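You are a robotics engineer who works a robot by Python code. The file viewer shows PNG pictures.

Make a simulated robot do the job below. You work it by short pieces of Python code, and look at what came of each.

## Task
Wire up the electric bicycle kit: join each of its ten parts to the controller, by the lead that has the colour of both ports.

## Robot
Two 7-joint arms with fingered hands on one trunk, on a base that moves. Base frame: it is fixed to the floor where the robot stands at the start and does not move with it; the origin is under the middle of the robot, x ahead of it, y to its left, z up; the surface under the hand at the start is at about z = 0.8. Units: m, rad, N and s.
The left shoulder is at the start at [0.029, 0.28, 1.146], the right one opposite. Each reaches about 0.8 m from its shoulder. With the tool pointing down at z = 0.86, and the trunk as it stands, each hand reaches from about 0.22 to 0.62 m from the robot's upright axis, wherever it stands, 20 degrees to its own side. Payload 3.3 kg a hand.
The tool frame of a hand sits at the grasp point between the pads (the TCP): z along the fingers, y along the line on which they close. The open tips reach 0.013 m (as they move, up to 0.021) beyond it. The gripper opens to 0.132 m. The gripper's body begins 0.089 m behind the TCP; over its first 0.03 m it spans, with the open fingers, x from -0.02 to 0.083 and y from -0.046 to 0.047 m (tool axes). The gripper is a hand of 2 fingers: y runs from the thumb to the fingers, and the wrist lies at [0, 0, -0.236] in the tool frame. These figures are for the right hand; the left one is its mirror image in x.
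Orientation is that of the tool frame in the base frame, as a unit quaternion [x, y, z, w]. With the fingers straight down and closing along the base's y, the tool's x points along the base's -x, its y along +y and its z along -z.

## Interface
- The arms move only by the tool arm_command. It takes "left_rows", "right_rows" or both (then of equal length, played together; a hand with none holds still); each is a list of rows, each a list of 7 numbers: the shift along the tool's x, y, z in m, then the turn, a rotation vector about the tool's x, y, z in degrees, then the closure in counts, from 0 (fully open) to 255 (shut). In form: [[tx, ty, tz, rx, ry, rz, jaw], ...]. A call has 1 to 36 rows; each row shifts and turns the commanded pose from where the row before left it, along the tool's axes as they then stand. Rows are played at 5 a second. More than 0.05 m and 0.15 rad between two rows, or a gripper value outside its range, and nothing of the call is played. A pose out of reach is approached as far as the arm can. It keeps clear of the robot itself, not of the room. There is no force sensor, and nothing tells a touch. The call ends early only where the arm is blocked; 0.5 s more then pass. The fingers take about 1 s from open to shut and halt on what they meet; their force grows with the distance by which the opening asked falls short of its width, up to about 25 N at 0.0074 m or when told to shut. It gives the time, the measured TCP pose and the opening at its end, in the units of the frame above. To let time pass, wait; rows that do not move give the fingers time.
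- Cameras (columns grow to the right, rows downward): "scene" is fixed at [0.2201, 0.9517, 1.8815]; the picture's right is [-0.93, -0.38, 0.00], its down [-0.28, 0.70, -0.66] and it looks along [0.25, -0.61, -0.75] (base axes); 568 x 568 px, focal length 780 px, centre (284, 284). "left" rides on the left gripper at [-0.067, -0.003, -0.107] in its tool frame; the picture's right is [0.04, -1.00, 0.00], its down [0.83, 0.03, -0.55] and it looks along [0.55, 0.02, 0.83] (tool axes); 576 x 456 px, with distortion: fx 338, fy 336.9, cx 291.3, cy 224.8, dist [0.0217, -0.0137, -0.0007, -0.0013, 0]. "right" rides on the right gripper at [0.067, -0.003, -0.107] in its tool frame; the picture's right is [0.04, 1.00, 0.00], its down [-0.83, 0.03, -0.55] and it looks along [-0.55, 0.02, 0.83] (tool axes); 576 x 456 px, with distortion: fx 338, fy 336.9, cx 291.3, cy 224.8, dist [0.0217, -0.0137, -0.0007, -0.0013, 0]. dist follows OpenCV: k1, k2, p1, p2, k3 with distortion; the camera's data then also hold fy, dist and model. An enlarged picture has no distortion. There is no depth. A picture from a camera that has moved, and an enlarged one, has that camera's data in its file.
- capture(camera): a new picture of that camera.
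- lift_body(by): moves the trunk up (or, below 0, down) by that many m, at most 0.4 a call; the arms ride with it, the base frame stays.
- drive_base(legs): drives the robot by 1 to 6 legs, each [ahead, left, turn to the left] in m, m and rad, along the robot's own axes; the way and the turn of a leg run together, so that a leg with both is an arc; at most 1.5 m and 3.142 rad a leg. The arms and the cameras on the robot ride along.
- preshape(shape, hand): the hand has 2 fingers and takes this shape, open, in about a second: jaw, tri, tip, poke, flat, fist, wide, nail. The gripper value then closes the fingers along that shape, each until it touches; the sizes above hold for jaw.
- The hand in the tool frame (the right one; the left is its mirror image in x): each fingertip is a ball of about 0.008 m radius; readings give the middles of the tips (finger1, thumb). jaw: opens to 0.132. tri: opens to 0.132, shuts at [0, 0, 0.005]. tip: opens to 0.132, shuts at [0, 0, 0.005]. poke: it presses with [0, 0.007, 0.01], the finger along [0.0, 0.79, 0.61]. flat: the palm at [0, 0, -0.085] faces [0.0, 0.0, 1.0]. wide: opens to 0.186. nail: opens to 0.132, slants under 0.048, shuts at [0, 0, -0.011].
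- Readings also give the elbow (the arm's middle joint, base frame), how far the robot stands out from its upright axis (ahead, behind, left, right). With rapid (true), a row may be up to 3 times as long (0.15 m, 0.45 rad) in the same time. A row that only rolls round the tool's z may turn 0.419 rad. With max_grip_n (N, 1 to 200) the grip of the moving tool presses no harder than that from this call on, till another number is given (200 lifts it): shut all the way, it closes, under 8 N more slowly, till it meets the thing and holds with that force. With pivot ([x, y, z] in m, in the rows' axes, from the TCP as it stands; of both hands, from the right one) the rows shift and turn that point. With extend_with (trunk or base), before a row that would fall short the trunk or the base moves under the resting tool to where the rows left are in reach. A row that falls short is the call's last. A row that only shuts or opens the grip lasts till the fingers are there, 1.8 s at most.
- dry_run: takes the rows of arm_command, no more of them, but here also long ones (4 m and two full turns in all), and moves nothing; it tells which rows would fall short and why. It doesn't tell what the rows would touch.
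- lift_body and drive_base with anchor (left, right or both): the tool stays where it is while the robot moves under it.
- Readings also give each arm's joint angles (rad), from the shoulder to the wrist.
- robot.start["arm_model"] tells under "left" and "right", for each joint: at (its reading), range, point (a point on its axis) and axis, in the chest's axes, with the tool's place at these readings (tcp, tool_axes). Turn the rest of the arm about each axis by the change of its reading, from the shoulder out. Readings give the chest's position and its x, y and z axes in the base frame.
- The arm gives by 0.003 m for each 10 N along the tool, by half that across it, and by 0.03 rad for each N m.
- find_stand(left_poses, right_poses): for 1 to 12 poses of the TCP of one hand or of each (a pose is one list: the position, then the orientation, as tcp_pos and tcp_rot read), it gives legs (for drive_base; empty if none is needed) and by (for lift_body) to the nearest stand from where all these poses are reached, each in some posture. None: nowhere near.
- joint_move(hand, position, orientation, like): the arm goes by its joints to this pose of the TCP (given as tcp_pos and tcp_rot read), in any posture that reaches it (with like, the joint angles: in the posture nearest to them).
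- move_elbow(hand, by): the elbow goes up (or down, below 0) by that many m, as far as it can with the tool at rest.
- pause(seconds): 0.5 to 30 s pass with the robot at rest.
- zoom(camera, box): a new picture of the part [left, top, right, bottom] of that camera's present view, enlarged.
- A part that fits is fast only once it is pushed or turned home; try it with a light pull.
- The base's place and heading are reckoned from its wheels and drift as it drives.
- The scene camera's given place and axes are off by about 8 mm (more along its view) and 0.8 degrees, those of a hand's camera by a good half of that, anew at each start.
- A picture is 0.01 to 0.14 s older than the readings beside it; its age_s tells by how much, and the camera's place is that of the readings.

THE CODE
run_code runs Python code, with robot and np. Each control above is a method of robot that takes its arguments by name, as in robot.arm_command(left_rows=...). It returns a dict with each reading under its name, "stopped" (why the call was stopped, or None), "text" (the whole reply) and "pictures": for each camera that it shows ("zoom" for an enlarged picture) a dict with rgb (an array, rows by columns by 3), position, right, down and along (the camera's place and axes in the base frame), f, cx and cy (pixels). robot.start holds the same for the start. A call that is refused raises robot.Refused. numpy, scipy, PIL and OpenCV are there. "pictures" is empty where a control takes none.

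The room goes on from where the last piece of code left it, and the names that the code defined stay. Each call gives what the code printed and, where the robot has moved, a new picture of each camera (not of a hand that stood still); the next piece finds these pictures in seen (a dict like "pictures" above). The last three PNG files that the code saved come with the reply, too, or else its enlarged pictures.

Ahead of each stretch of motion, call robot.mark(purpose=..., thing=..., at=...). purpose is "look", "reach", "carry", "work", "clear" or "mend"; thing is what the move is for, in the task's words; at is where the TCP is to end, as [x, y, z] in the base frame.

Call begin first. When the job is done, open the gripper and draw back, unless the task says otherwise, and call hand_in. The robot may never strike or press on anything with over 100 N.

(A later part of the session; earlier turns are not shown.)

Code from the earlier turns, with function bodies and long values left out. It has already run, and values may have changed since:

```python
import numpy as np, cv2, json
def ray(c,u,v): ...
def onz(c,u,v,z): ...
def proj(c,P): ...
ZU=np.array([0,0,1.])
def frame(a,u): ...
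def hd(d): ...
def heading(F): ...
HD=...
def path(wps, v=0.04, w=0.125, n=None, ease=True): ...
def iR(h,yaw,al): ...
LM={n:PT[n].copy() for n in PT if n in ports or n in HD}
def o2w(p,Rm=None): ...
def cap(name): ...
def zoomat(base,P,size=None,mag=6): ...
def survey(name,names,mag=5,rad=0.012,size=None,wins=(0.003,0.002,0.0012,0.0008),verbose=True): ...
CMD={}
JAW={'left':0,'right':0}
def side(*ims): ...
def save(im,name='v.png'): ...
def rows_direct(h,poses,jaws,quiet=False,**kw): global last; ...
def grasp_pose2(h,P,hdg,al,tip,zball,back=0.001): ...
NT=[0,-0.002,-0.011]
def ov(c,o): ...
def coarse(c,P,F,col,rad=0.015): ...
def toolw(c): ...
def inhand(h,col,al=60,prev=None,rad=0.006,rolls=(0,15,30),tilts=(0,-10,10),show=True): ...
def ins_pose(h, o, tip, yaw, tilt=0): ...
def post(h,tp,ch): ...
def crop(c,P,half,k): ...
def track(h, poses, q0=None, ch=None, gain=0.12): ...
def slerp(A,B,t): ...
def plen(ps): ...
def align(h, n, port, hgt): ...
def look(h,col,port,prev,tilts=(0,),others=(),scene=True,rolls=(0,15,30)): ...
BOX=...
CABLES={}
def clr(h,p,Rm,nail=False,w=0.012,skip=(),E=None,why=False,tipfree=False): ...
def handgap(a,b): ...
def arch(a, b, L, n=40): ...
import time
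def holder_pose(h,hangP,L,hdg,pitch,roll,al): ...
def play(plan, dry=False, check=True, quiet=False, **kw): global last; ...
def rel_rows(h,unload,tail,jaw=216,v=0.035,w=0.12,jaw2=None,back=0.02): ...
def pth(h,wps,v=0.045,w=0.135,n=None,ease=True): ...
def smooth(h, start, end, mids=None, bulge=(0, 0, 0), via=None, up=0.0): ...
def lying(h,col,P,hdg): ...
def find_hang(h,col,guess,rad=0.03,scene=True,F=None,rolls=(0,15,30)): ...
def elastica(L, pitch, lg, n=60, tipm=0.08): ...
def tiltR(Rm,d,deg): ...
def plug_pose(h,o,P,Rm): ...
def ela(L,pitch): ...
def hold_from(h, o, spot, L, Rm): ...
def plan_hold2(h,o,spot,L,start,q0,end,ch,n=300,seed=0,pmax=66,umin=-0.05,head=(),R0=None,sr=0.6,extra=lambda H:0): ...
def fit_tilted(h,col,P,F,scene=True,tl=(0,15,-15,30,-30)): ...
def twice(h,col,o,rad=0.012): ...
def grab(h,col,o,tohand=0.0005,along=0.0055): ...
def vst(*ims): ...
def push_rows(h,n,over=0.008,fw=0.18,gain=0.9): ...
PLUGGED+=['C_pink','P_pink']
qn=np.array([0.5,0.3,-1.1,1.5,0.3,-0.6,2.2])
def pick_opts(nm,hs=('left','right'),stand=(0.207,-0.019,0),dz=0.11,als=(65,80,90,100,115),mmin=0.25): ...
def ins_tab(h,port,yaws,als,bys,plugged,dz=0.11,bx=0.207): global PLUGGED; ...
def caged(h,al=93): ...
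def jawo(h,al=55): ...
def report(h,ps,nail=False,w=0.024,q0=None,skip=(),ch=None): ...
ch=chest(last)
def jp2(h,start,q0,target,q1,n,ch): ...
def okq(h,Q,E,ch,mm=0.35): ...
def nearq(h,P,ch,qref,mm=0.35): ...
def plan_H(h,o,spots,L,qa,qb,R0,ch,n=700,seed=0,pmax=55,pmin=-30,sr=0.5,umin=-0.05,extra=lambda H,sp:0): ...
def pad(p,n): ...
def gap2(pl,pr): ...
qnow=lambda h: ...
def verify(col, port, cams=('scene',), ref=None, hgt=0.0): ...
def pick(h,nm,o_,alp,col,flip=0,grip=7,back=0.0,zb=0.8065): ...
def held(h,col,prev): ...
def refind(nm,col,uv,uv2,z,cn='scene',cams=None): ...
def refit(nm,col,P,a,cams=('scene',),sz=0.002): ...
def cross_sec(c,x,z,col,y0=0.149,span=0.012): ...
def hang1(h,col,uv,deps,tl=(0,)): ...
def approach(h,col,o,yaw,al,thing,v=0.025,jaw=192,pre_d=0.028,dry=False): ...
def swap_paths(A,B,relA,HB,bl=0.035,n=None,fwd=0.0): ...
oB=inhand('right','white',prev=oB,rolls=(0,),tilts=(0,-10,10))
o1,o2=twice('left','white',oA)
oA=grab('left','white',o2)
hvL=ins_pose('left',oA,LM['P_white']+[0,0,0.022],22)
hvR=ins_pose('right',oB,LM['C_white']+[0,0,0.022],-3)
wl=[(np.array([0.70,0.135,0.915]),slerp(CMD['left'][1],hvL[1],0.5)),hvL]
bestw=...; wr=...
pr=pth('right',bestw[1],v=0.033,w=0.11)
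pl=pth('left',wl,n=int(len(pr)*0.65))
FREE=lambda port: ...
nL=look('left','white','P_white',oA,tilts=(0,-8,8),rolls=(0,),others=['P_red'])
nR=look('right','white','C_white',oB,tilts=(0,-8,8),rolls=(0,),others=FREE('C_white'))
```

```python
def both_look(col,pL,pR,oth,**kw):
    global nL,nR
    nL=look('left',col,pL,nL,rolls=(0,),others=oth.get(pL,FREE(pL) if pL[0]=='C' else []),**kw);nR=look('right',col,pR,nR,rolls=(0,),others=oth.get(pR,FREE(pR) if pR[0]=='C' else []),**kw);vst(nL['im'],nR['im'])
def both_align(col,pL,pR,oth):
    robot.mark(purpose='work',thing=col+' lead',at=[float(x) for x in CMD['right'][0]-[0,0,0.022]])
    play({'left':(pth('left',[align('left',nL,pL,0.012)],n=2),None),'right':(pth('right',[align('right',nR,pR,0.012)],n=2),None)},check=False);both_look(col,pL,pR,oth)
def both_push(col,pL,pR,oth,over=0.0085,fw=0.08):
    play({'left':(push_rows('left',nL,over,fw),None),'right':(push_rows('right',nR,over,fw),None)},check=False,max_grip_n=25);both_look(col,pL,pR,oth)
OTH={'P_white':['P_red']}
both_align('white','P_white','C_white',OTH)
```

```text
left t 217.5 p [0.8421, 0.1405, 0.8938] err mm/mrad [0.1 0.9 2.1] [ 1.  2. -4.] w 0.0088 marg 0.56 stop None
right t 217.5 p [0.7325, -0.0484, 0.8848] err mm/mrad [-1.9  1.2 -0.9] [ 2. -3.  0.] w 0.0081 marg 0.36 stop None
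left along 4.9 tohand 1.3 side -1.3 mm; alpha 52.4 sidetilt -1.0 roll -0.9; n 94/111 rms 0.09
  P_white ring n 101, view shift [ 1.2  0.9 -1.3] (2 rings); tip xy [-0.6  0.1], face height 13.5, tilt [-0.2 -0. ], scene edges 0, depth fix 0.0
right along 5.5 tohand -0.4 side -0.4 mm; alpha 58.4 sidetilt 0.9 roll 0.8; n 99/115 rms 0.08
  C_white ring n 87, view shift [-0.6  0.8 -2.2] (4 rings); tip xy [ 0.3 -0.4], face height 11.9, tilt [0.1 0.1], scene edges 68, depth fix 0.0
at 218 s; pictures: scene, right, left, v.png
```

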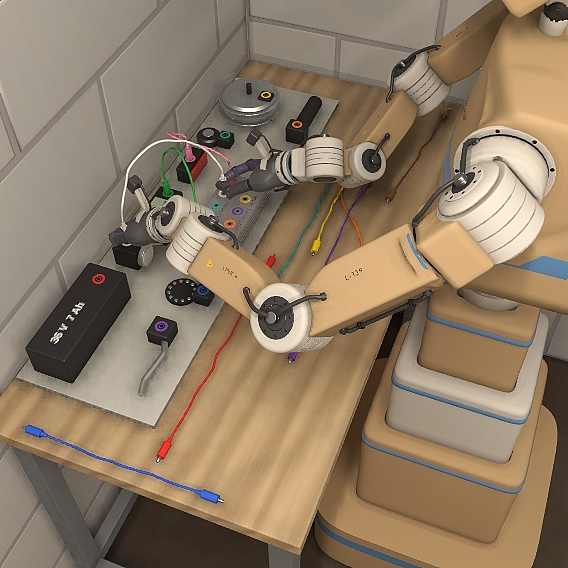

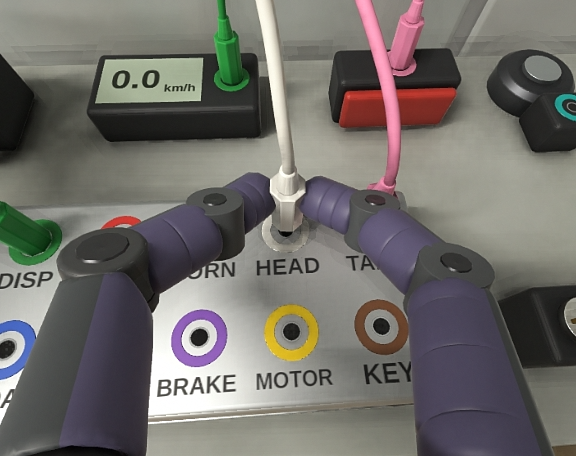

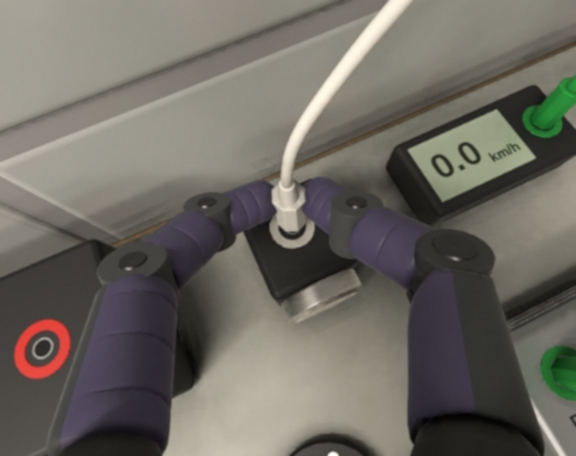

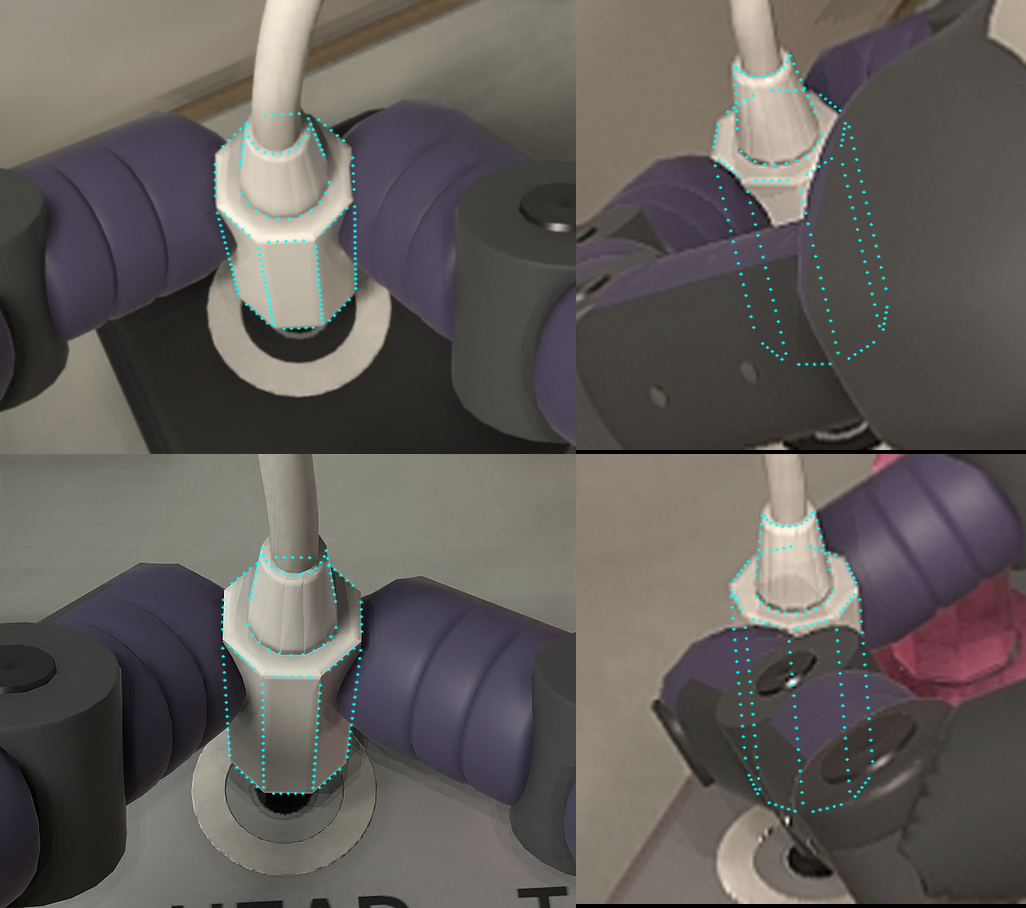

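```python
both_push('white','P_white','C_white',OTH)
```

```text
left t 219.3 p [0.8436, 0.1387, 0.8794] err mm/mrad [ 0.1 -0.5  9.7] [-8. -7. -3.] w 0.0093 marg 0.61 stop None
right t 219.3 p [0.7339, -0.0477, 0.8709] err mm/mrad [-1.1  1.6  5.7] [  5. -10.  -5.] w 0.0088 marg 0.34 stop None
left along 3.2 tohand 2.4 side -1.1 mm; alpha 56.0 sidetilt -2.2 roll -3.5; n 100/124 rms 0.10
  P_white ring n 41, view shift [ 0.7  1.1 -0.3] (1 rings); tip xy [-0.2  0.2], face height 0.0, tilt [-2.7  0. ], scene edges 25, depth fix 1.1
right along 4.0 tohand 0.2 side 0.1 mm; alpha 59.3 sidetilt 1.5 roll 0.7; n 95/120 rms 0.09
  C_white ring n 36, view shift [ 0.9  1.1 -2.2] (4 rings); tip xy [-0.1 -0.2], face height -0.2, tilt [-0.2 -0.2], scene edges 77, depth fix 0.2
at 219 s; pictures: scene, right, left, v.png
```

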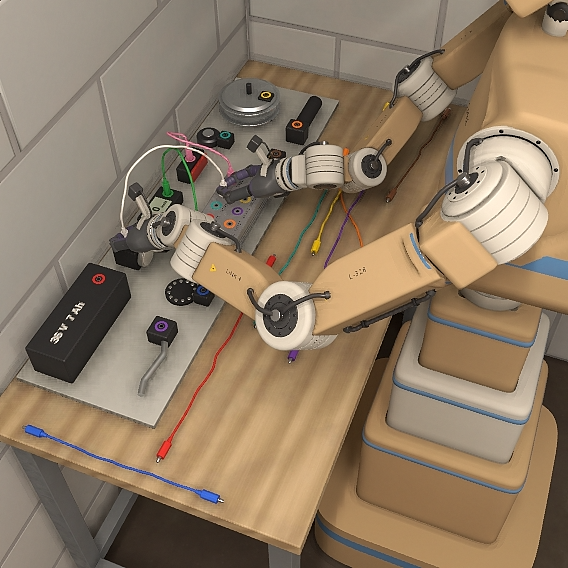

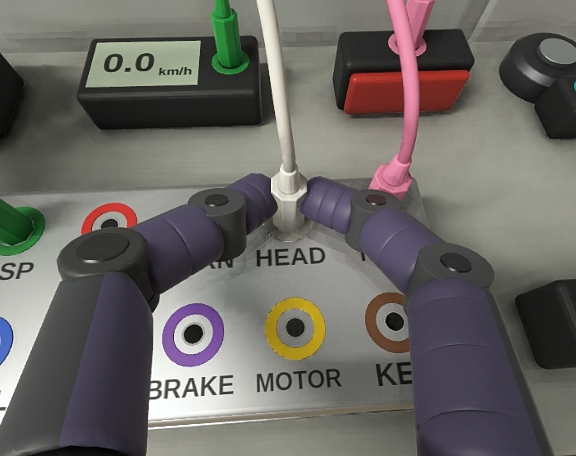

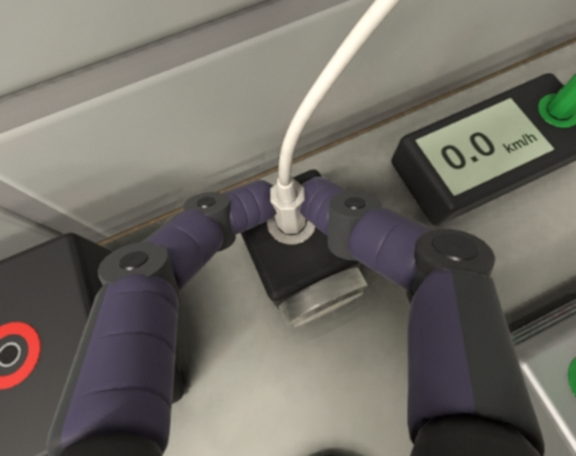

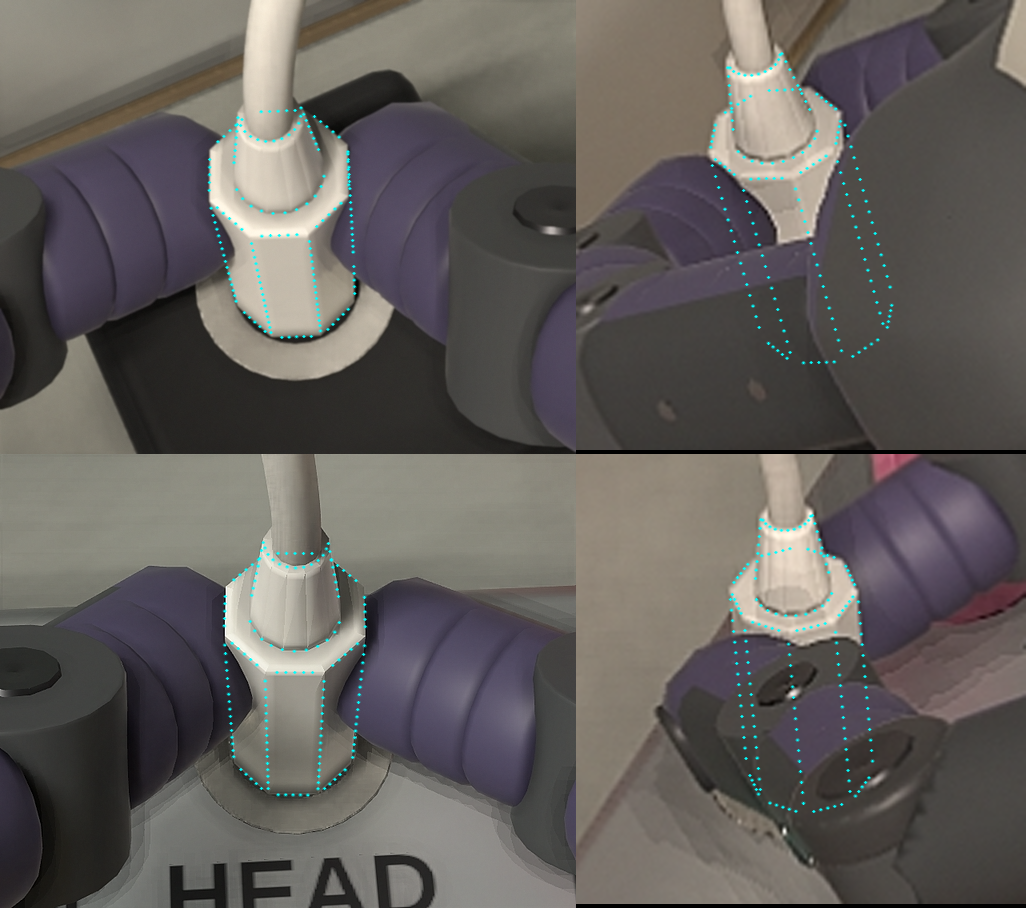

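```python
PLUGGED+=['C_white','P_white'];CABLES['white']=arch('C_white','P_white',0.39)
cS=cap('scene');c=zoomat(cS,np.array([0.62,0.44,0.805]),size=0.16);im=c['rgb'].copy()
for x in np.arange(0.56,0.67,0.02):
    for y in np.arange(0.36,0.5,0.02):
        u,v=proj(c,np.array([x,y,0.808]));cv2.circle(im,(int(u),int(v)),2,(0,255,255) if abs(x-0.64)<1e-6 or abs(y-0.44)<1e-6 else (0,0,255),-1)
save(side(im));print(onz(cS,155,426,0.808))
def cone_pose(h,nm,P=None,hg=None,al=90,flip=0,behind=0.027,zb=0.8075):
    P=LM[nm] if P is None else P;hg=HD[nm] if hg is None else hg
    return grasp_pose2(h,P-hd(hg)*behind,hg+flip,al,NT,zb,back=0)
pk=cone_pose('left','redL');print(pk[0],post('left',pk,ch))
```

```text
[0.64211898 0.43459232 0.808     ]
[0.60957382 0.44057985 0.7965    ] 0.22 [ 1.13  0.85 -1.43  1.05 -1.25 -0.15  1.7 ] elbow [0.42 0.46 1.17]
at 219 s; pictures: v.png
```

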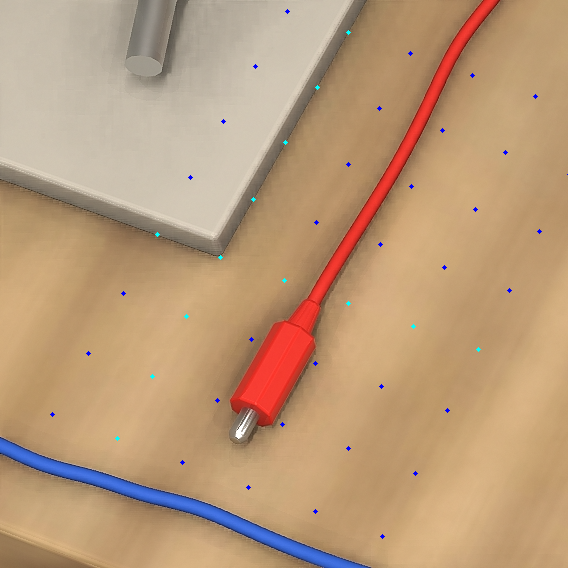

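```python
BOX['board']=(0.643,0.90,-0.48,0.434,0.808);BX=np.array(list(BOX.values()))
col='red';L=0.42;pk=cone_pose('left','redL',behind=0.0225);hov=(pk[0]+[0,0,0.045],pk[1]);qh=nearq('left',hov,ch,qnow('left'),0.5)[0];print(qh.round(2))
wp=[(np.array([0.73,0.25,0.935]),slerp(CMD['left'][1],hov[1],0.35)),hov]
pl_,jl_=rel_rows('left',0.008,wp,v=0.04,w=0.13);report('left',pl_,skip=('P_white','white'),w=0.02)
waitR=(np.array([0.61,-0.045,0.91]),iR('right',32,55))
pr_,jr_=rel_rows('right',0.006,[(np.array([0.675,-0.05,0.915]),slerp(CMD['right'][1],waitR[1],0.3)),waitR],v=0.025,w=0.1,jaw=219,jaw2=195);report('right',pr_,skip=('C_white','white'),w=0.018)
print(gap2(pl_,pr_));play({'left':(pl_,jl_),'right':(pr_,jr_)},dry=True)
```

```text
[ 1.54  0.9  -2.04  1.27 -1.08  0.12  1.96]
left 17 rows, margin 0.10 at 10 clear (7.3, 'lamp') at 0 end [ 1.38  0.92 -1.71  1.22 -1.25 -0.01  1.86]
right 12 rows, margin 0.36 at 0 clear (0.6, 'C_pink') at 0 end [ 0.46  0.45 -1.25  2.06  0.24 -1.05  2.2 ]
122
17 rows; ok
at 219 s; pictures: scene
```

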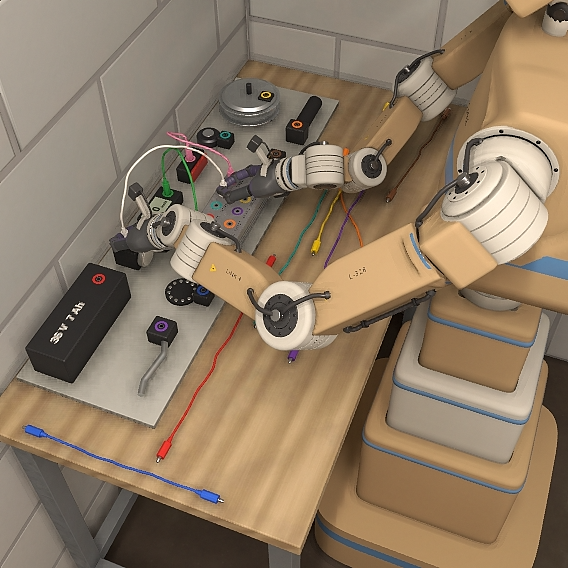

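```python
def bestmid(h,start,end,mp,q0=None,frs=(0.25,0.4,0.55,0.7),offs=((0,0,0),(0.03,0,0),(-0.03,0,0),(0,0.04,0),(0,-0.04,0)),nail=False,skip=(),cmin=0.012,w=0.024,tail=()):
    q0=qnow(h) if q0 is None else q0;res=[];q1=nearq(h,end,ch,q0,0.45)[0]
    Rs=[slerp(start[1],end[1],f) for f in frs]+([jp2(h,start,q0,end,q1,2,ch)[0][1]] if q1 is not None else [])
    for i,Rm in enumerate(Rs):
        for o in offs:
            m=(np.array(mp)+o,Rm);ps=path([start,m,end]+list(tail),0.025,0.08,ease=False);ms,qs,E=track(h,ps,q0,ch)
            if len(E)<len(ps): continue
            c=min(clr(h,*x,nail=nail,w=w,skip=skip,E=e) for x,e in list(zip(ps,E))[2:-3 if not tail else -6])
            res.append((min(ms.min(),0.4)-0.012*plen([start]+ps)-10*max(0,cmin-c),ms.min(),c,m))
    r=max(res,key=lambda r:r[0]);print(h,'mid',r[3][0].round(3),'margin %.2f clear %.0f'%(r[1],r[2]*1e3));return r[3]
st0=(CMD['left'][0]-CMD['left'][1][:,2]*0.02+[0,0,0.008],CMD['left'][1]);m_=bestmid('left',st0,hov,[0.72,0.26,0.91],skip=('P_white','white'))
pl_,jl_=rel_rows('left',0.008,[m_,hov],v=0.04,w=0.13);report('left',pl_,skip=('P_white','white'),w=0.02)
robot.mark(purpose='reach',thing='red lead',at=[float(x) for x in hov[0]])
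play({'left':(pl_,jl_),'right':(pr_,jr_)})
last=robot.preshape(shape='nail',hand='left');JAW['left']=0
o_=survey('left',['redL'],size=0.06);save(side(*(verify('white','C_white',('scene','right'))+verify('white','P_white'))))
```

```text
left mid [0.72 0.26 0.91] margin 0.34 clear 26
left 18 rows, margin 0.22 at 15 clear (7.3, 'lamp') at 0 end [ 1.38  0.92 -1.71  1.22 -1.25 -0.01  1.86]
left t 224.8 p [0.6104, 0.445, 0.8426] err mm/mrad [ 0.7 -0.1  1.1] [ 1. -1.  0.] w 0.0211 marg 0.12 stop None
right t 224.8 p [0.6086, -0.0443, 0.9089] err mm/mrad [-1.4  0.7 -1.1] [ 2. -1. -5.] w 0.0308 marg 0.44 stop None
left redL [-0.  -1.6  0. ] 92 0.08 89.3
C_white scene face [ 0.2 -0.4  0.3] tilt [ 0.8 -1.9] 137 148
C_white right face [-0.9 -0.7  0.9] tilt [-1.  -0.1] 125 160
P_white scene face [-0.   0.2  0.6] tilt [-1.5 -1.1] 142 152
at 226 s; pictures: scene, right, left, v.png
```

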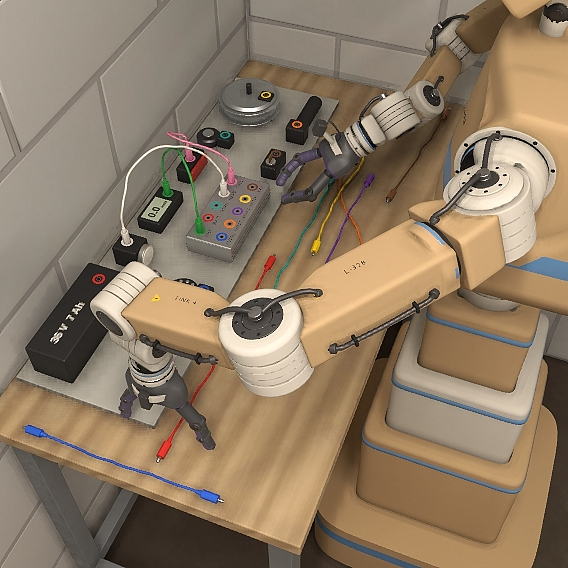

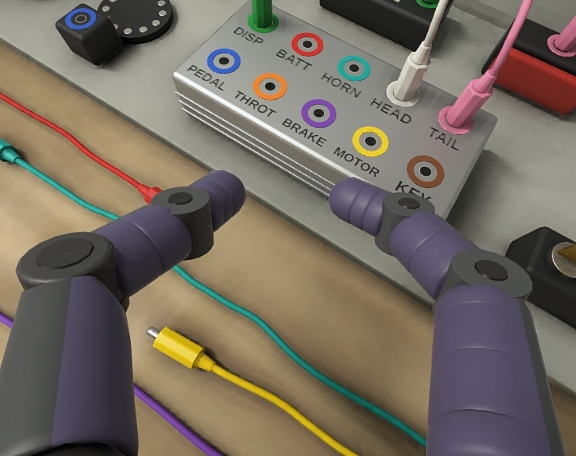

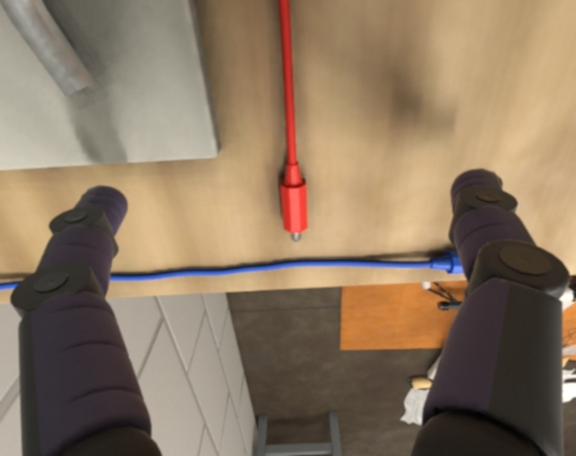

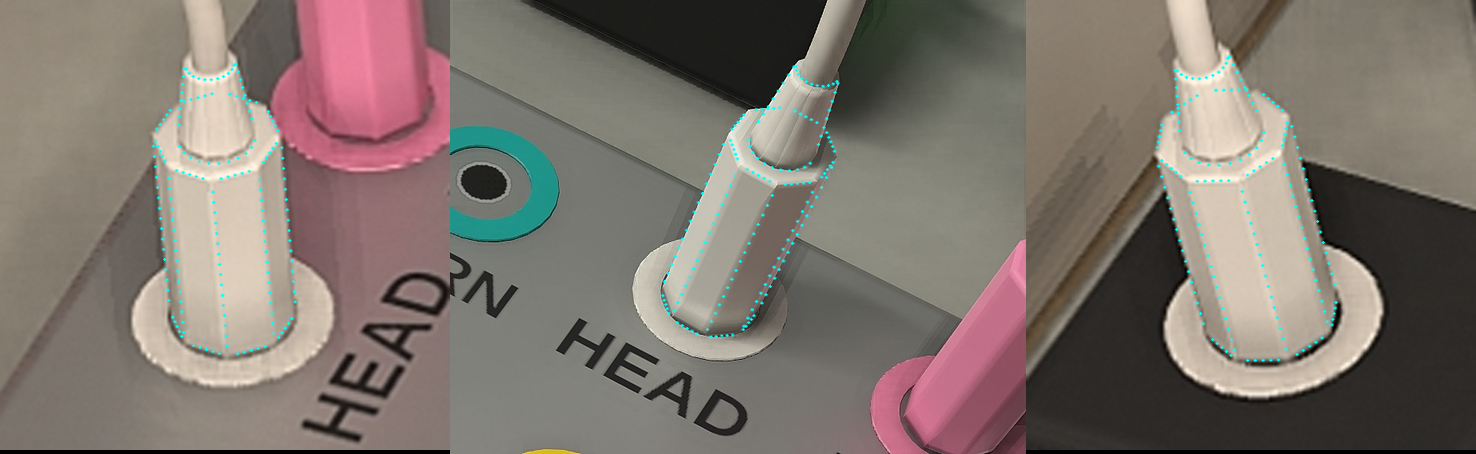

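```python
def neck_pick(h,nm,o_,al=90,flip=0,behind=0.0225,zb=0.807,jaw=216,dR=None):
    Pp=(LM[nm]+o_[nm]['P'])/2 if nm in o_ else LM[nm];hg=heading(o_[nm]['F']) if nm in o_ else HD[nm]
    pk=cone_pose(h,nm,Pp,hg,al,flip,behind,zb)
    if dR is not None: b=pk[0]+pk[1]@NT;Rm=dR@pk[1];pk=(b-Rm@NT,Rm)
    h0=(CMD[h][0]-pk[0])[2];hs=[h0-0.003,h0*0.8,h0*0.62,h0*0.42,0.008,0.002,0,0];js=[75,150,jaw,jaw,jaw,jaw,jaw,255]
    rows_direct(h,[(pk[0]+[0,0,d_],pk[1]) for d_ in hs],js,max_grip_n=5)
    p_=pk[0]+pk[1]@NT;cs_=zoomat(cap('scene'),p_);save(side(zoomat(cap(h),p_,size=0.05)['rgb'],crop(cs_,p_,90,3)['rgb']))
neck_pick('left','redL',o_)
```

```text
left t 229.4 p [0.6107, 0.4442, 0.7983] err mm/mrad [ 0.9 -0.1  2.3] [-1. -1.  1.] w 0.0 marg 0.25 stop None
at 229 s; pictures: scene, left, v.png
```

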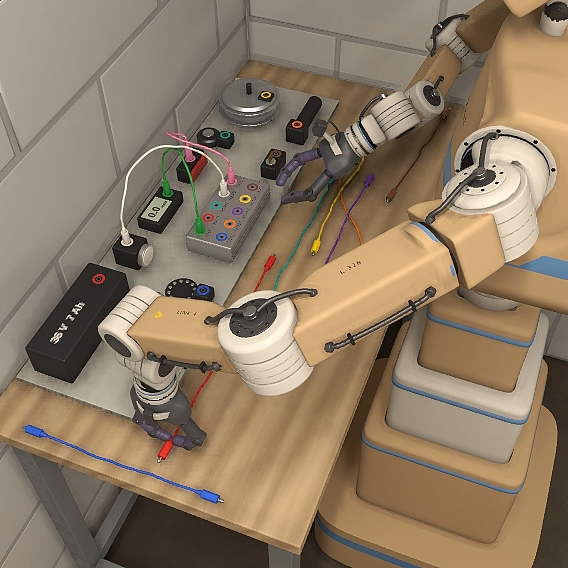

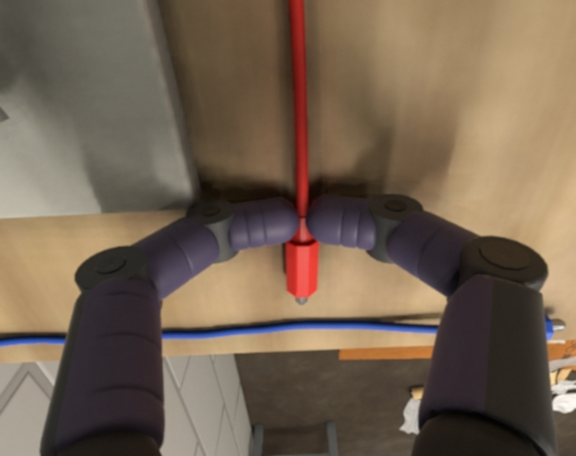

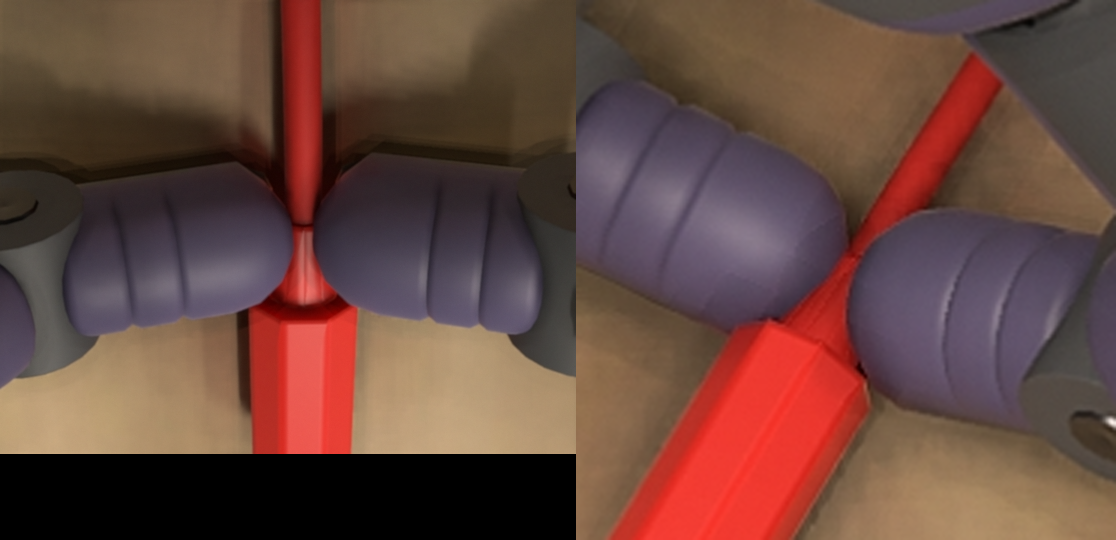

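```python
def neck(h):
    o=caged(h,90);o['Pt']=o['Pt']+o['Ft'][:,0]*0.0225;return o
def plan_lift(h,L,spots,spot2,yawA=40,pmin=-10,pmax=45,R0=None,mp=None,n=600,qrel=None,sr=0.5):
    oV=neck(h);pk=CMD[h];lift=[(pk[0]+[0,0,d_],pk[1]) for d_ in(0.005,0.013)];up=(pk[0]+[0,0,0.035],pk[1]);q0=qnow(h)
    relA=plug_pose(h,oV,spot2,iR(h,yawA,68));qrel=nearq(h,relA,ch,qn,0.5)[0]
    H,spot1,qH=plan_H(h,oV,spots,L,q0,qrel,slerp(pk[1],relA[1],0.7) if R0 is None else R0,ch,pmin=pmin,pmax=pmax,n=n,sr=sr)
    m_=bestmid(h,up,H,(up[0]+H[0])/2 if mp is None else mp,nail=True,offs=((0,0,0),(0.04,0,0),(0.04,0,-0.03),(0,0.04,0),(0,-0.04,0),(0.07,0,0)))
    ps=lift+path([lift[-1],up,m_,H],0.038,0.12);report(h,ps[2:],nail=True);o='right' if h=='left' else 'left';print('gap',gap2(*((ps,[CMD[o]]) if h=='left' else ([CMD[o]],ps))));play({h:(ps,None)},dry=True)
    return ps,spot1
psA,spot1=plan_lift('left',0.42,([0.60,0.03,0.865],[0.625,0.08,0.866]),[0.62,0.12,0.87])
```

```text
H [0.672 0.045 1.232] z [ 0.39 -0.92  0.02] a [ 0.7   0.29 -0.65] spot [0.625 0.031 0.866] [ 1.08  0.87 -0.97  1.99 -0.32  0.11  2.08] m 0.52
left mid [0.641 0.245 1.032] margin 0.22 clear 62
left 18 rows, margin 0.18 at 1 clear (23.2, 'board') at 0 end [ 1.29  0.94 -1.28  2.01 -0.12  0.11  2.15]
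gap 199
20 rows; ok
at 229 s; pictures: scene
```

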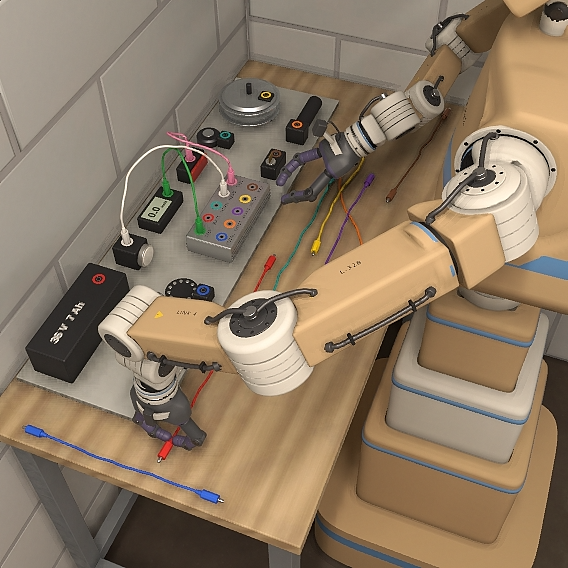

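```python
robot.mark(purpose='carry',thing='red lead',at=[float(x) for x in psA[-1][0]])
play({'left':(psA,None)});time.sleep(2.9)
def auto_hang(h,col,guess,rad=0.06,tl=(0,15,-15)):
    # finds the free plug near the guess in the hand's picture alone, then fits it
    b=cap(h);Rm=toolw(b)[1];F=frame(-ZU,-Rm[:,2]);c=zoomat(b,np.array(guess),size=2*rad+0.04);uv,s_=coarse(c,np.array(guess),F,col,rad);P=c['p']+ray(c,*uv)*np.linalg.norm(guess-c['p']);dp=np.linalg.norm(P-b['p'])
    return hang1(h,col,proj(b,P),(dp*0.87,dp,dp*1.13),tl=tl)
try:
    oB=auto_hang('right','red',spot1);save(side(robot.capture(camera='right')['pictures']['right']['rgb'],oB['im']))
except Exception as e: print(e);save(side(robot.capture(camera='right')['pictures']['right']['rgb']))
```

```text
left t 234.0 p [0.6709, 0.0466, 1.2343] err mm/mrad [-1.5  1.1  2. ] [ 1. -2.  0.] w 0.0 marg 0.48 stop None
   0.16891837773967308 [0.6316 0.0073 0.8639] [ 0.6 -4.3] 82 127
   0.19415905487318744 [0.6316 0.0073 0.8639] [ 0.6 -4.3] 82 126
   0.2193997320067018 [0.6316 0.0073 0.8639] [ 0.6 -4.3] 82 126
along 39.6 tohand -45.8 side -34.4 mm; alpha 57.0 sidetilt 4.1 roll -17.0; n 90/127 rms 0.10
at 238 s; pictures: scene, left, v.png
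```

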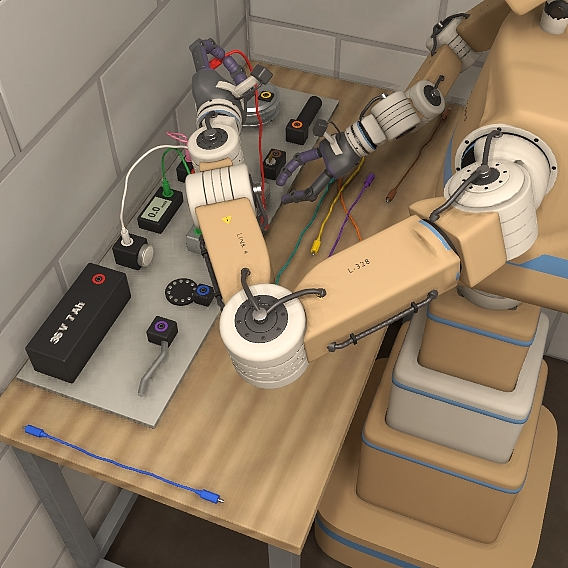

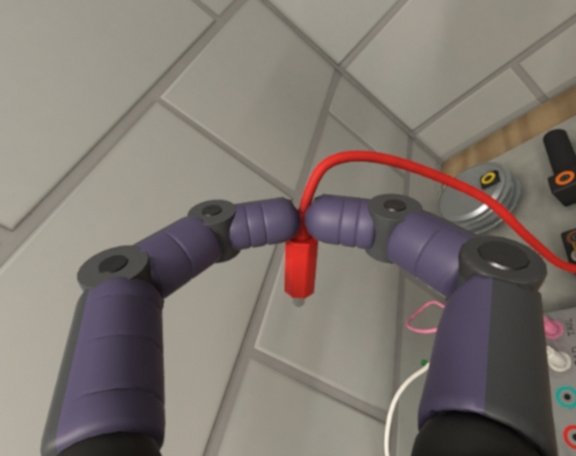

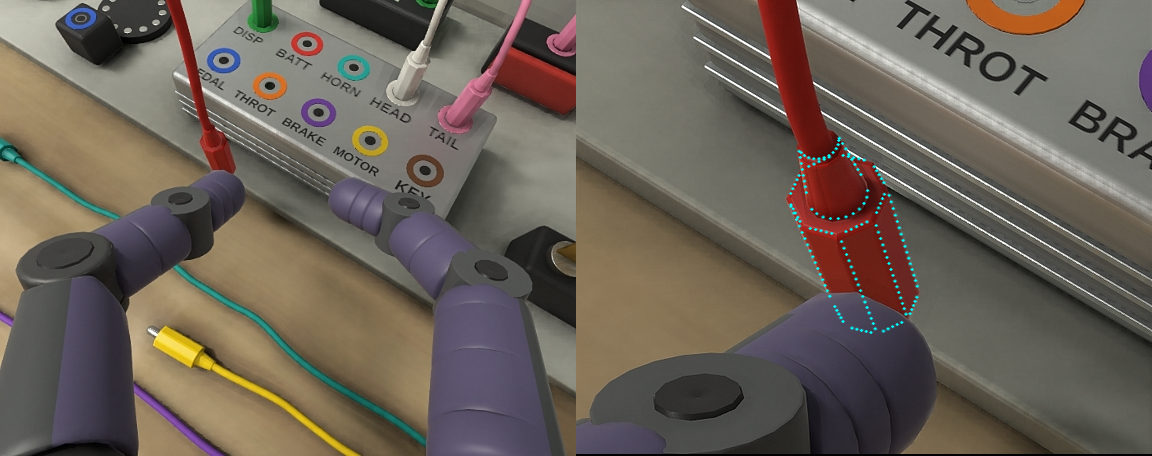

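```python
oB=approach('right','red',oB,28,54,'red lead',v=0.02)
```

```text
right 6 rows, margin 0.44 at 0 clear (27.4, 'ctl') at 5 end [ 0.84  0.08 -1.87  1.63  0.76 -1.33  2.42]
right t 239.6 p [0.6247, 0.0087, 0.8706] err mm/mrad [-1.4  0.6 -1.8] [-4. -5. -4.] w 0.0324 marg 0.39 stop None
[0.6301 0.012  0.867 ] tilt [ 1.4 -1.9] along 0.9 tohand -1.4 side -4.4 mm; alpha 52.7 sidetilt -2.4 roll -1.6; n 87/147 rms 0.13 [147]
[0.63   0.0119 0.8669] tilt [ 0.8 -2.1] along 1.0 tohand -1.4 side -4.3 mm; alpha 53.3 sidetilt -2.4 roll -4.0; n 94/148 rms 0.11 [148]
at 240 s; pictures: scene, right, v.png
```

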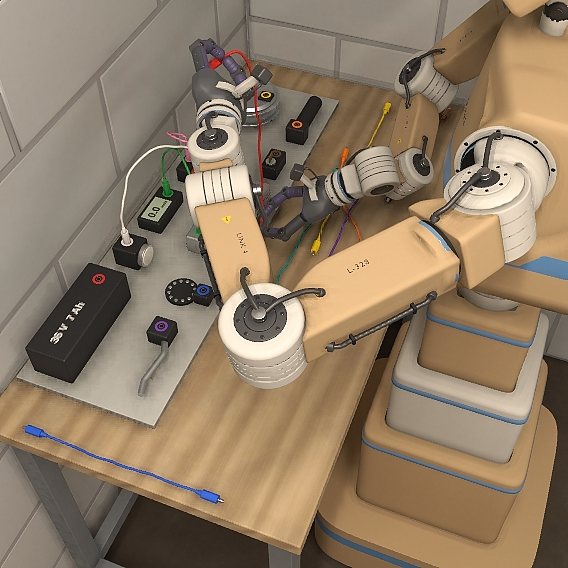

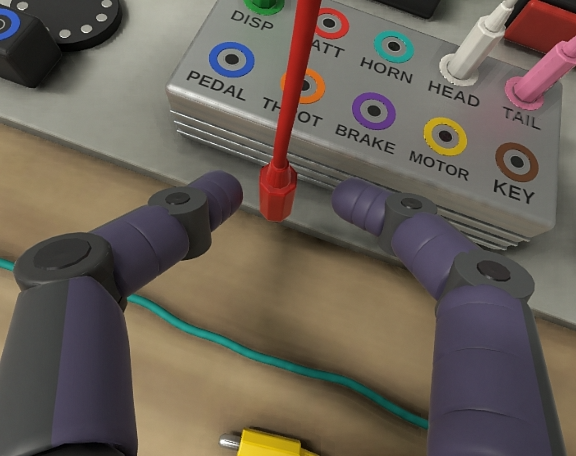

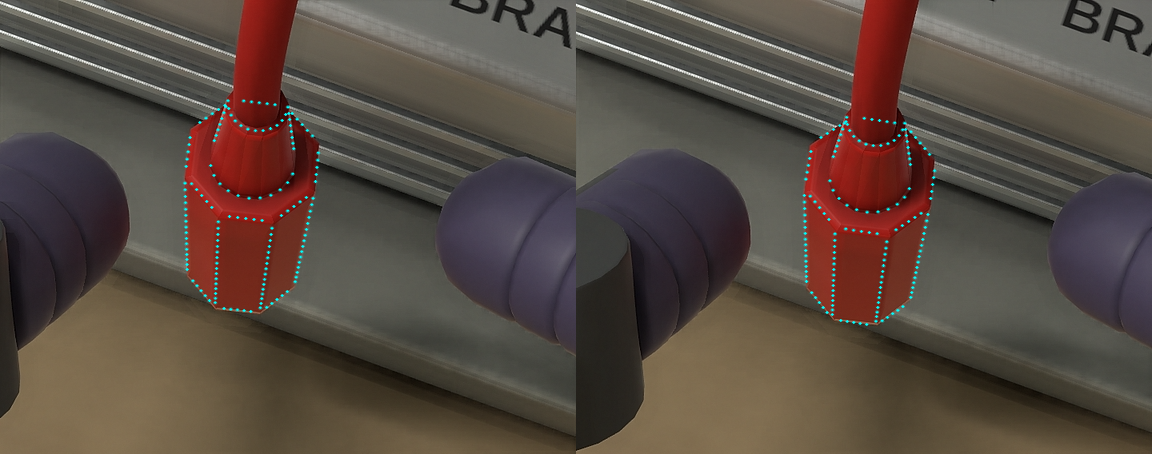

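```python
oB=grab('right','red',oB,tohand=0.0003,along=0.006);save(side(ov(oB['c'],oB)))
hvR=ins_pose('right',oB,LM['C_red']+[0,0,0.022],22);qhv=nearq('right',hvR,ch,qnow('right'))[0]
HB,spot2,qB=plan_H('right',oB,([0.60,0.03,0.87],[0.63,0.13,0.871]),0.42,qnow('right'),qhv,iR('right',45,85),ch,pmax=62,pmin=0,n=800,sr=0.4)
relA=plug_pose('left',neck('left'),spot2,iR('left',40,68));qrel=nearq('left',relA,ch,qnow('left'),0.5)[0];print(relA[0],qrel.round(2))
pa,pb=swap_paths('left','right',relA,HB,0.045,fwd=0.02)
```

```text
right t 241.4 p [0.6254, 0.0137, 0.8751] err mm/mrad [-1.3  1.3 -2.2] [-4. -2. -6.] w 0.0086 marg 0.39 stop None
right along 4.2 tohand 0.5 side 0.2 mm; alpha 52.2 sidetilt -2.7 roll -1.1; n 81/116 rms 0.09
H [0.674 0.114 1.246] z [ 0.79  0.61 -0.06] a [ 0.96 -0.25 -0.16] spot [0.622 0.13  0.871] [ 1.38  0.08 -1.35  1.9  -0.12 -1.15  1.48] m 0.48
[0.63156688 0.12277048 0.88942669] [ 0.55  0.91 -1.45  1.93  0.32 -0.29  2.4 ]
left 17 rows, margin 0.39 at 6 clear (49.0, 'bl') at 16 end [ 0.66  0.91 -1.61  1.93  0.4  -0.31  2.44]
right 17 rows, margin 0.39 at 6 clear (34.9, 'ctl') at 0 end [ 1.38  0.08 -1.35  1.9  -0.12 -1.15  1.49]
gap 68
17 rows; ok
at 241 s; pictures: scene, right, v.png
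```

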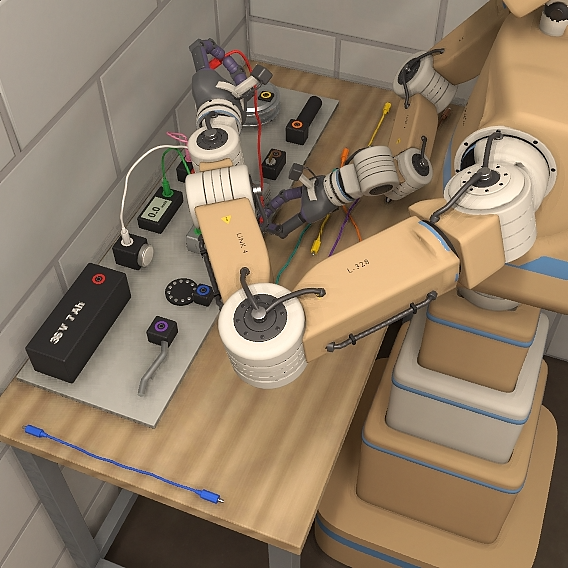

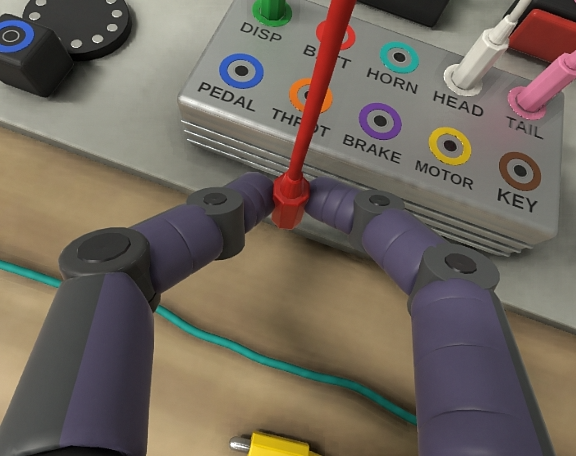

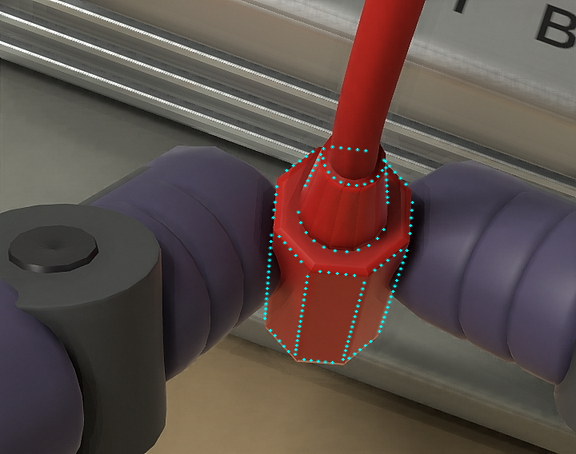

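```python
def do_swap(A,B,pa,pb,col,oB):
    global last
    robot.mark(purpose='carry',thing=col+' lead',at=[float(x) for x in pb[-1][0]])
    play({A:(pa,None),B:(pb,None)},max_grip_n=12)
    oB=inhand(B,col,prev=oB,rolls=(0,),tilts=(0,-10,10));w_=last[B+'_width']
    if not(0.006<w_<0.013): print('grip doubtful');return oB
    robot.mark(purpose='reach',thing=col+' lead',at=[float(x) for x in pa[-1][0]-[0,0,0.015]])
    last=robot.preshape(shape='jaw',hand=A);JAW[A]=0;time.sleep(2.9);return oB
oB=do_swap('left','right',pa,pb,'red',oB)
try:
    oA=auto_hang('left','red',spot2,rad=0.05);save(side(ov(oB['c'],oB),oA['im']))
except Exception as e: print(e)
```

```text
left t 245.3 p [0.6321, 0.1212, 0.891] err mm/mrad [ 0.5 -1.6  1.6] [ 2. -2. -1.] w 0.0 marg 0.55 stop None
right t 245.3 p [0.6728, 0.1161, 1.2444] err mm/mrad [-1.2  1.8 -2.1] [ 2. -3. -6.] w 0.0001 marg 0.41 stop None
Traceback (most recent call last):
  File "code170", line 10, in <module>
    oB=do_swap('left','right',pa,pb,'red',oB)
  File "code170", line 6, in do_swap
    oB=inhand(B,col,prev=oB,rolls=(0,),tilts=(0,-10,10));w_=last[B+'_width']
  File "code50", line 25, in inhand
    o=fit_air([c],P,F,col,rad=rad,rolls=rolls,tilts=tilts,axis=Rm[:,1],occ=occl(c));o['c']=c;t=rel(o)
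  File "code45", line 30, in fit_air
    return max([o for o in rs_ if o],key=lambda o:o['score'])
ValueError: max() iterable argument is empty
at 245 s; pictures: scene, right, left, 1223_zoom.png
```

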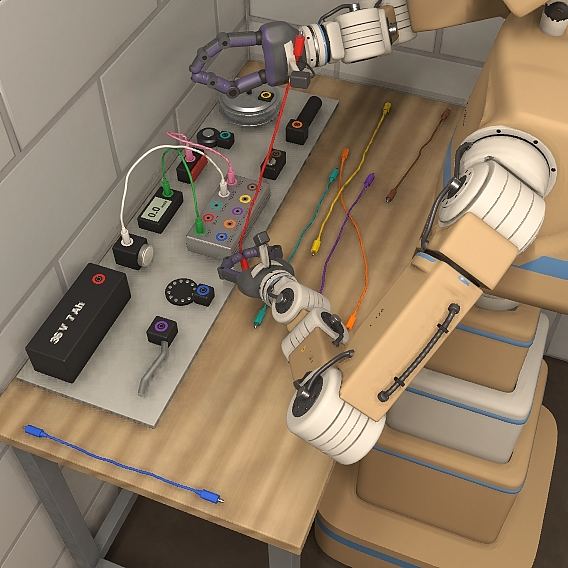

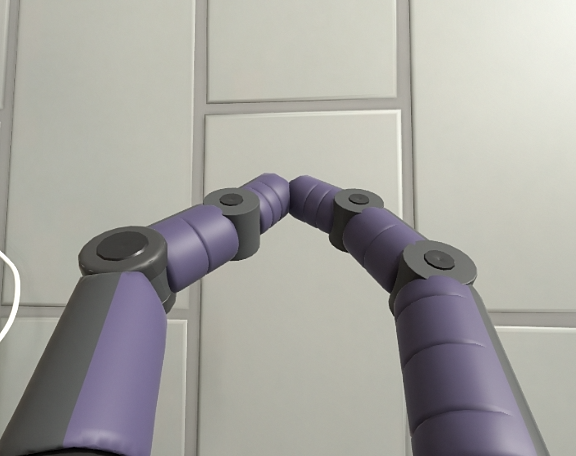

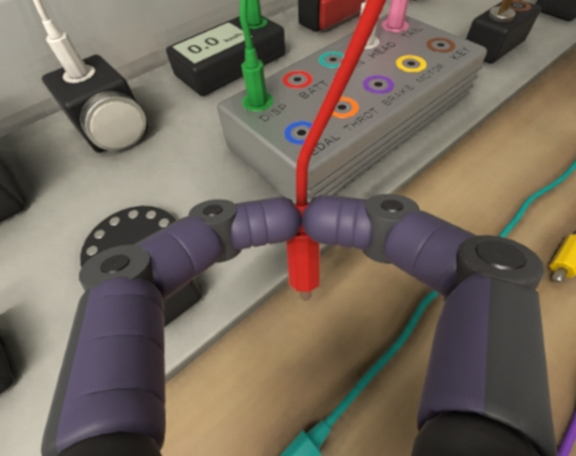

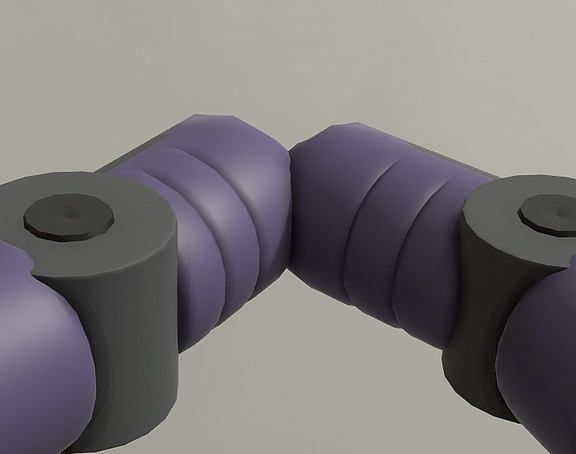

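```python
save(side(robot.zoom(camera='scene',box=[245,5,345,105])['pictures']['zoom']['rgb'],robot.zoom(camera='scene',box=[170,20,430,280])['pictures']['zoom']['rgb']))
print(CMD['right'][0],CMD['right'][1].round(2),qnow('right'));cS=cap('scene');p,Rm=o2w(*CMD['right'])
for v in([0.067,0,-0.107],[0.04,0,-0.14],[0,0,-0.14]): print(v,(p+Rm@v).round(3),proj(cS,p+Rm@v))
```

```text
[0.6740172  0.11425761 1.24649766] [[-0.61  0.1   0.79]
 [ 0.79 -0.03  0.61]
 [ 0.09  0.99 -0.06]] [ 1.171  0.009 -1.243  1.922  0.147 -1.187  1.016]
[0.067, 0, -0.107] [0.551 0.1   1.259] [285.6697251   75.26403085]
[0.04, 0, -0.14] [0.541 0.059 1.259] [303.10850424  60.69827065]
[0, 0, -0.14] [0.565 0.027 1.255] [294.98682422  47.60634769]
at 245 s; pictures: v.png
```

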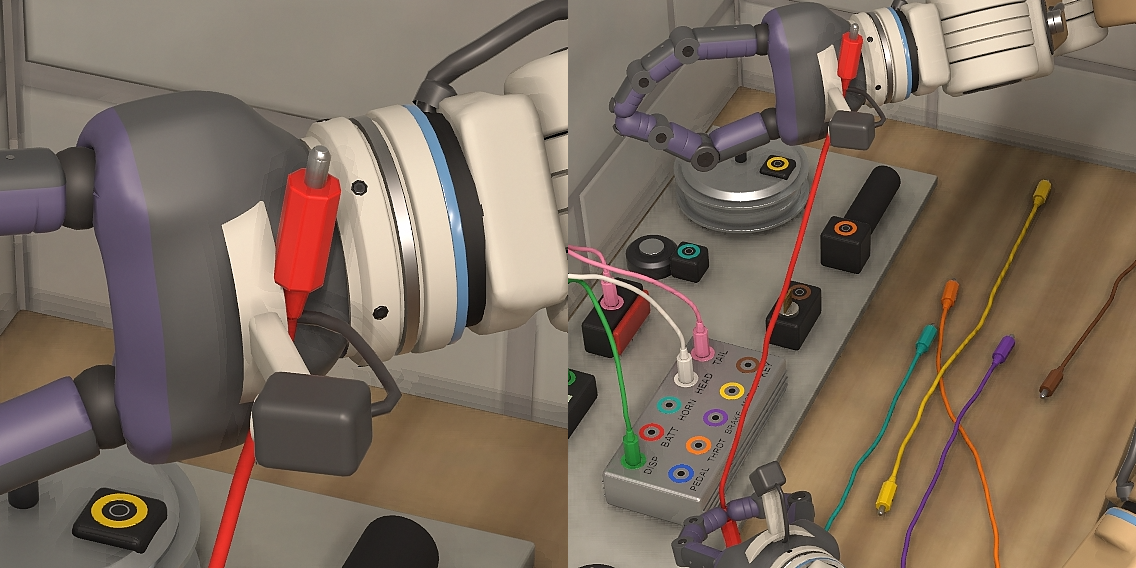

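```python
hookT=np.array([0.035,0.0,-0.15]);hook=lambda x:x[0]+x[1]@hookT;gripL=lambda x:x[0]+x[1]@NT
print(np.linalg.norm(hook(CMD['right'])-gripL(CMD['left'])))
endR=(np.array([0.625,-0.02,0.895]),iR('right',35,68));print(hook(endR),post('right',endR,ch))
qH0=nearq('left',psA[-1],ch,qnow('left'),0.5)[0]
H2,sp_,qH=plan_H('left',neck('left'),([0.56,-0.03,0.96],[0.58,0.02,0.961]),0.42,qH0,qH0,psA[-1][1],ch,pmin=-10,pmax=45,n=500,sr=0.3)
mL=bestmid('left',CMD['left'],H2,[0.66,0.24,1.12],nail=True,offs=((0,0,0),(0.03,0,0),(0.03,-0.03,0)));mR=bestmid('right',CMD['right'],endR,[0.69,-0.01,1.09],offs=((0,0,0),(0.02,0,0),(0,-0.02,0)))
pa=pth('left',[mL,H2],n=19);pb=pth('right',[mR,endR],n=19);report('left',pa,nail=True);report('right',pb);print(gap2(pa,pb))
print([round(float(np.linalg.norm(hook(b)-gripL(a))),3) for a,b in zip(pa,pb)]);print([(b[1].T@(gripL(a)-hook(b))).round(2).tolist() for a,b in zip(pa,pb)][::2]);play({'left':(pa,None),'right':(pb,None)},dry=True)
```

```text
0.3837404191043318
[ 0.52181441 -0.09225133  0.98364242] 0.67 [ 0.29  0.37 -1.19  1.84  0.4  -0.6   1.95] elbow [ 0.32 -0.38  0.99]
H [ 0.606 -0.008  1.333] z [ 0.17 -0.98  0.03] a [ 0.88  0.14 -0.46] spot [ 0.56  -0.011  0.961] [ 1.54  0.83 -1.22  2.02 -0.24  0.22  2.17] m 0.49
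left mid [0.69 0.21 1.12] margin 0.49 clear 105
right mid [ 0.69 -0.01  1.09] margin 0.42 clear 65
left 19 rows, margin 0.48 at 16 clear (58.2, 'bl') at 0 end [ 1.48  0.8  -1.12  2.02 -0.32  0.21  2.15]
right 19 rows, margin -2.00 at 4 clear (41.1, 'ctl') at 18 end [ 0.56  0.43 -1.56  1.83  0.6  -0.66  2.16]
172
[0.376, 0.359, 0.344, 0.333, 0.325, 0.32, 0.317, 0.315, 0.313, 0.307, 0.3, 0.295, 0.295, 0.299, 0.307, 0.321, 0.338, 0.359, 0.369]
[[-0.02, -0.34, 0.15], [-0.01, -0.27, 0.21], [0.02, -0.2, 0.26], [0.07, -0.14, 0.28], [0.13, -0.09, 0.27], [0.19, -0.05, 0.23], [0.24, -0.03, 0.17], [0.29, -0.02, 0.1], [0.34, -0.02, 0.03], [0.37, -0.03, -0.02]]
19 rows; ok
at 245 s; pictures: scene
```

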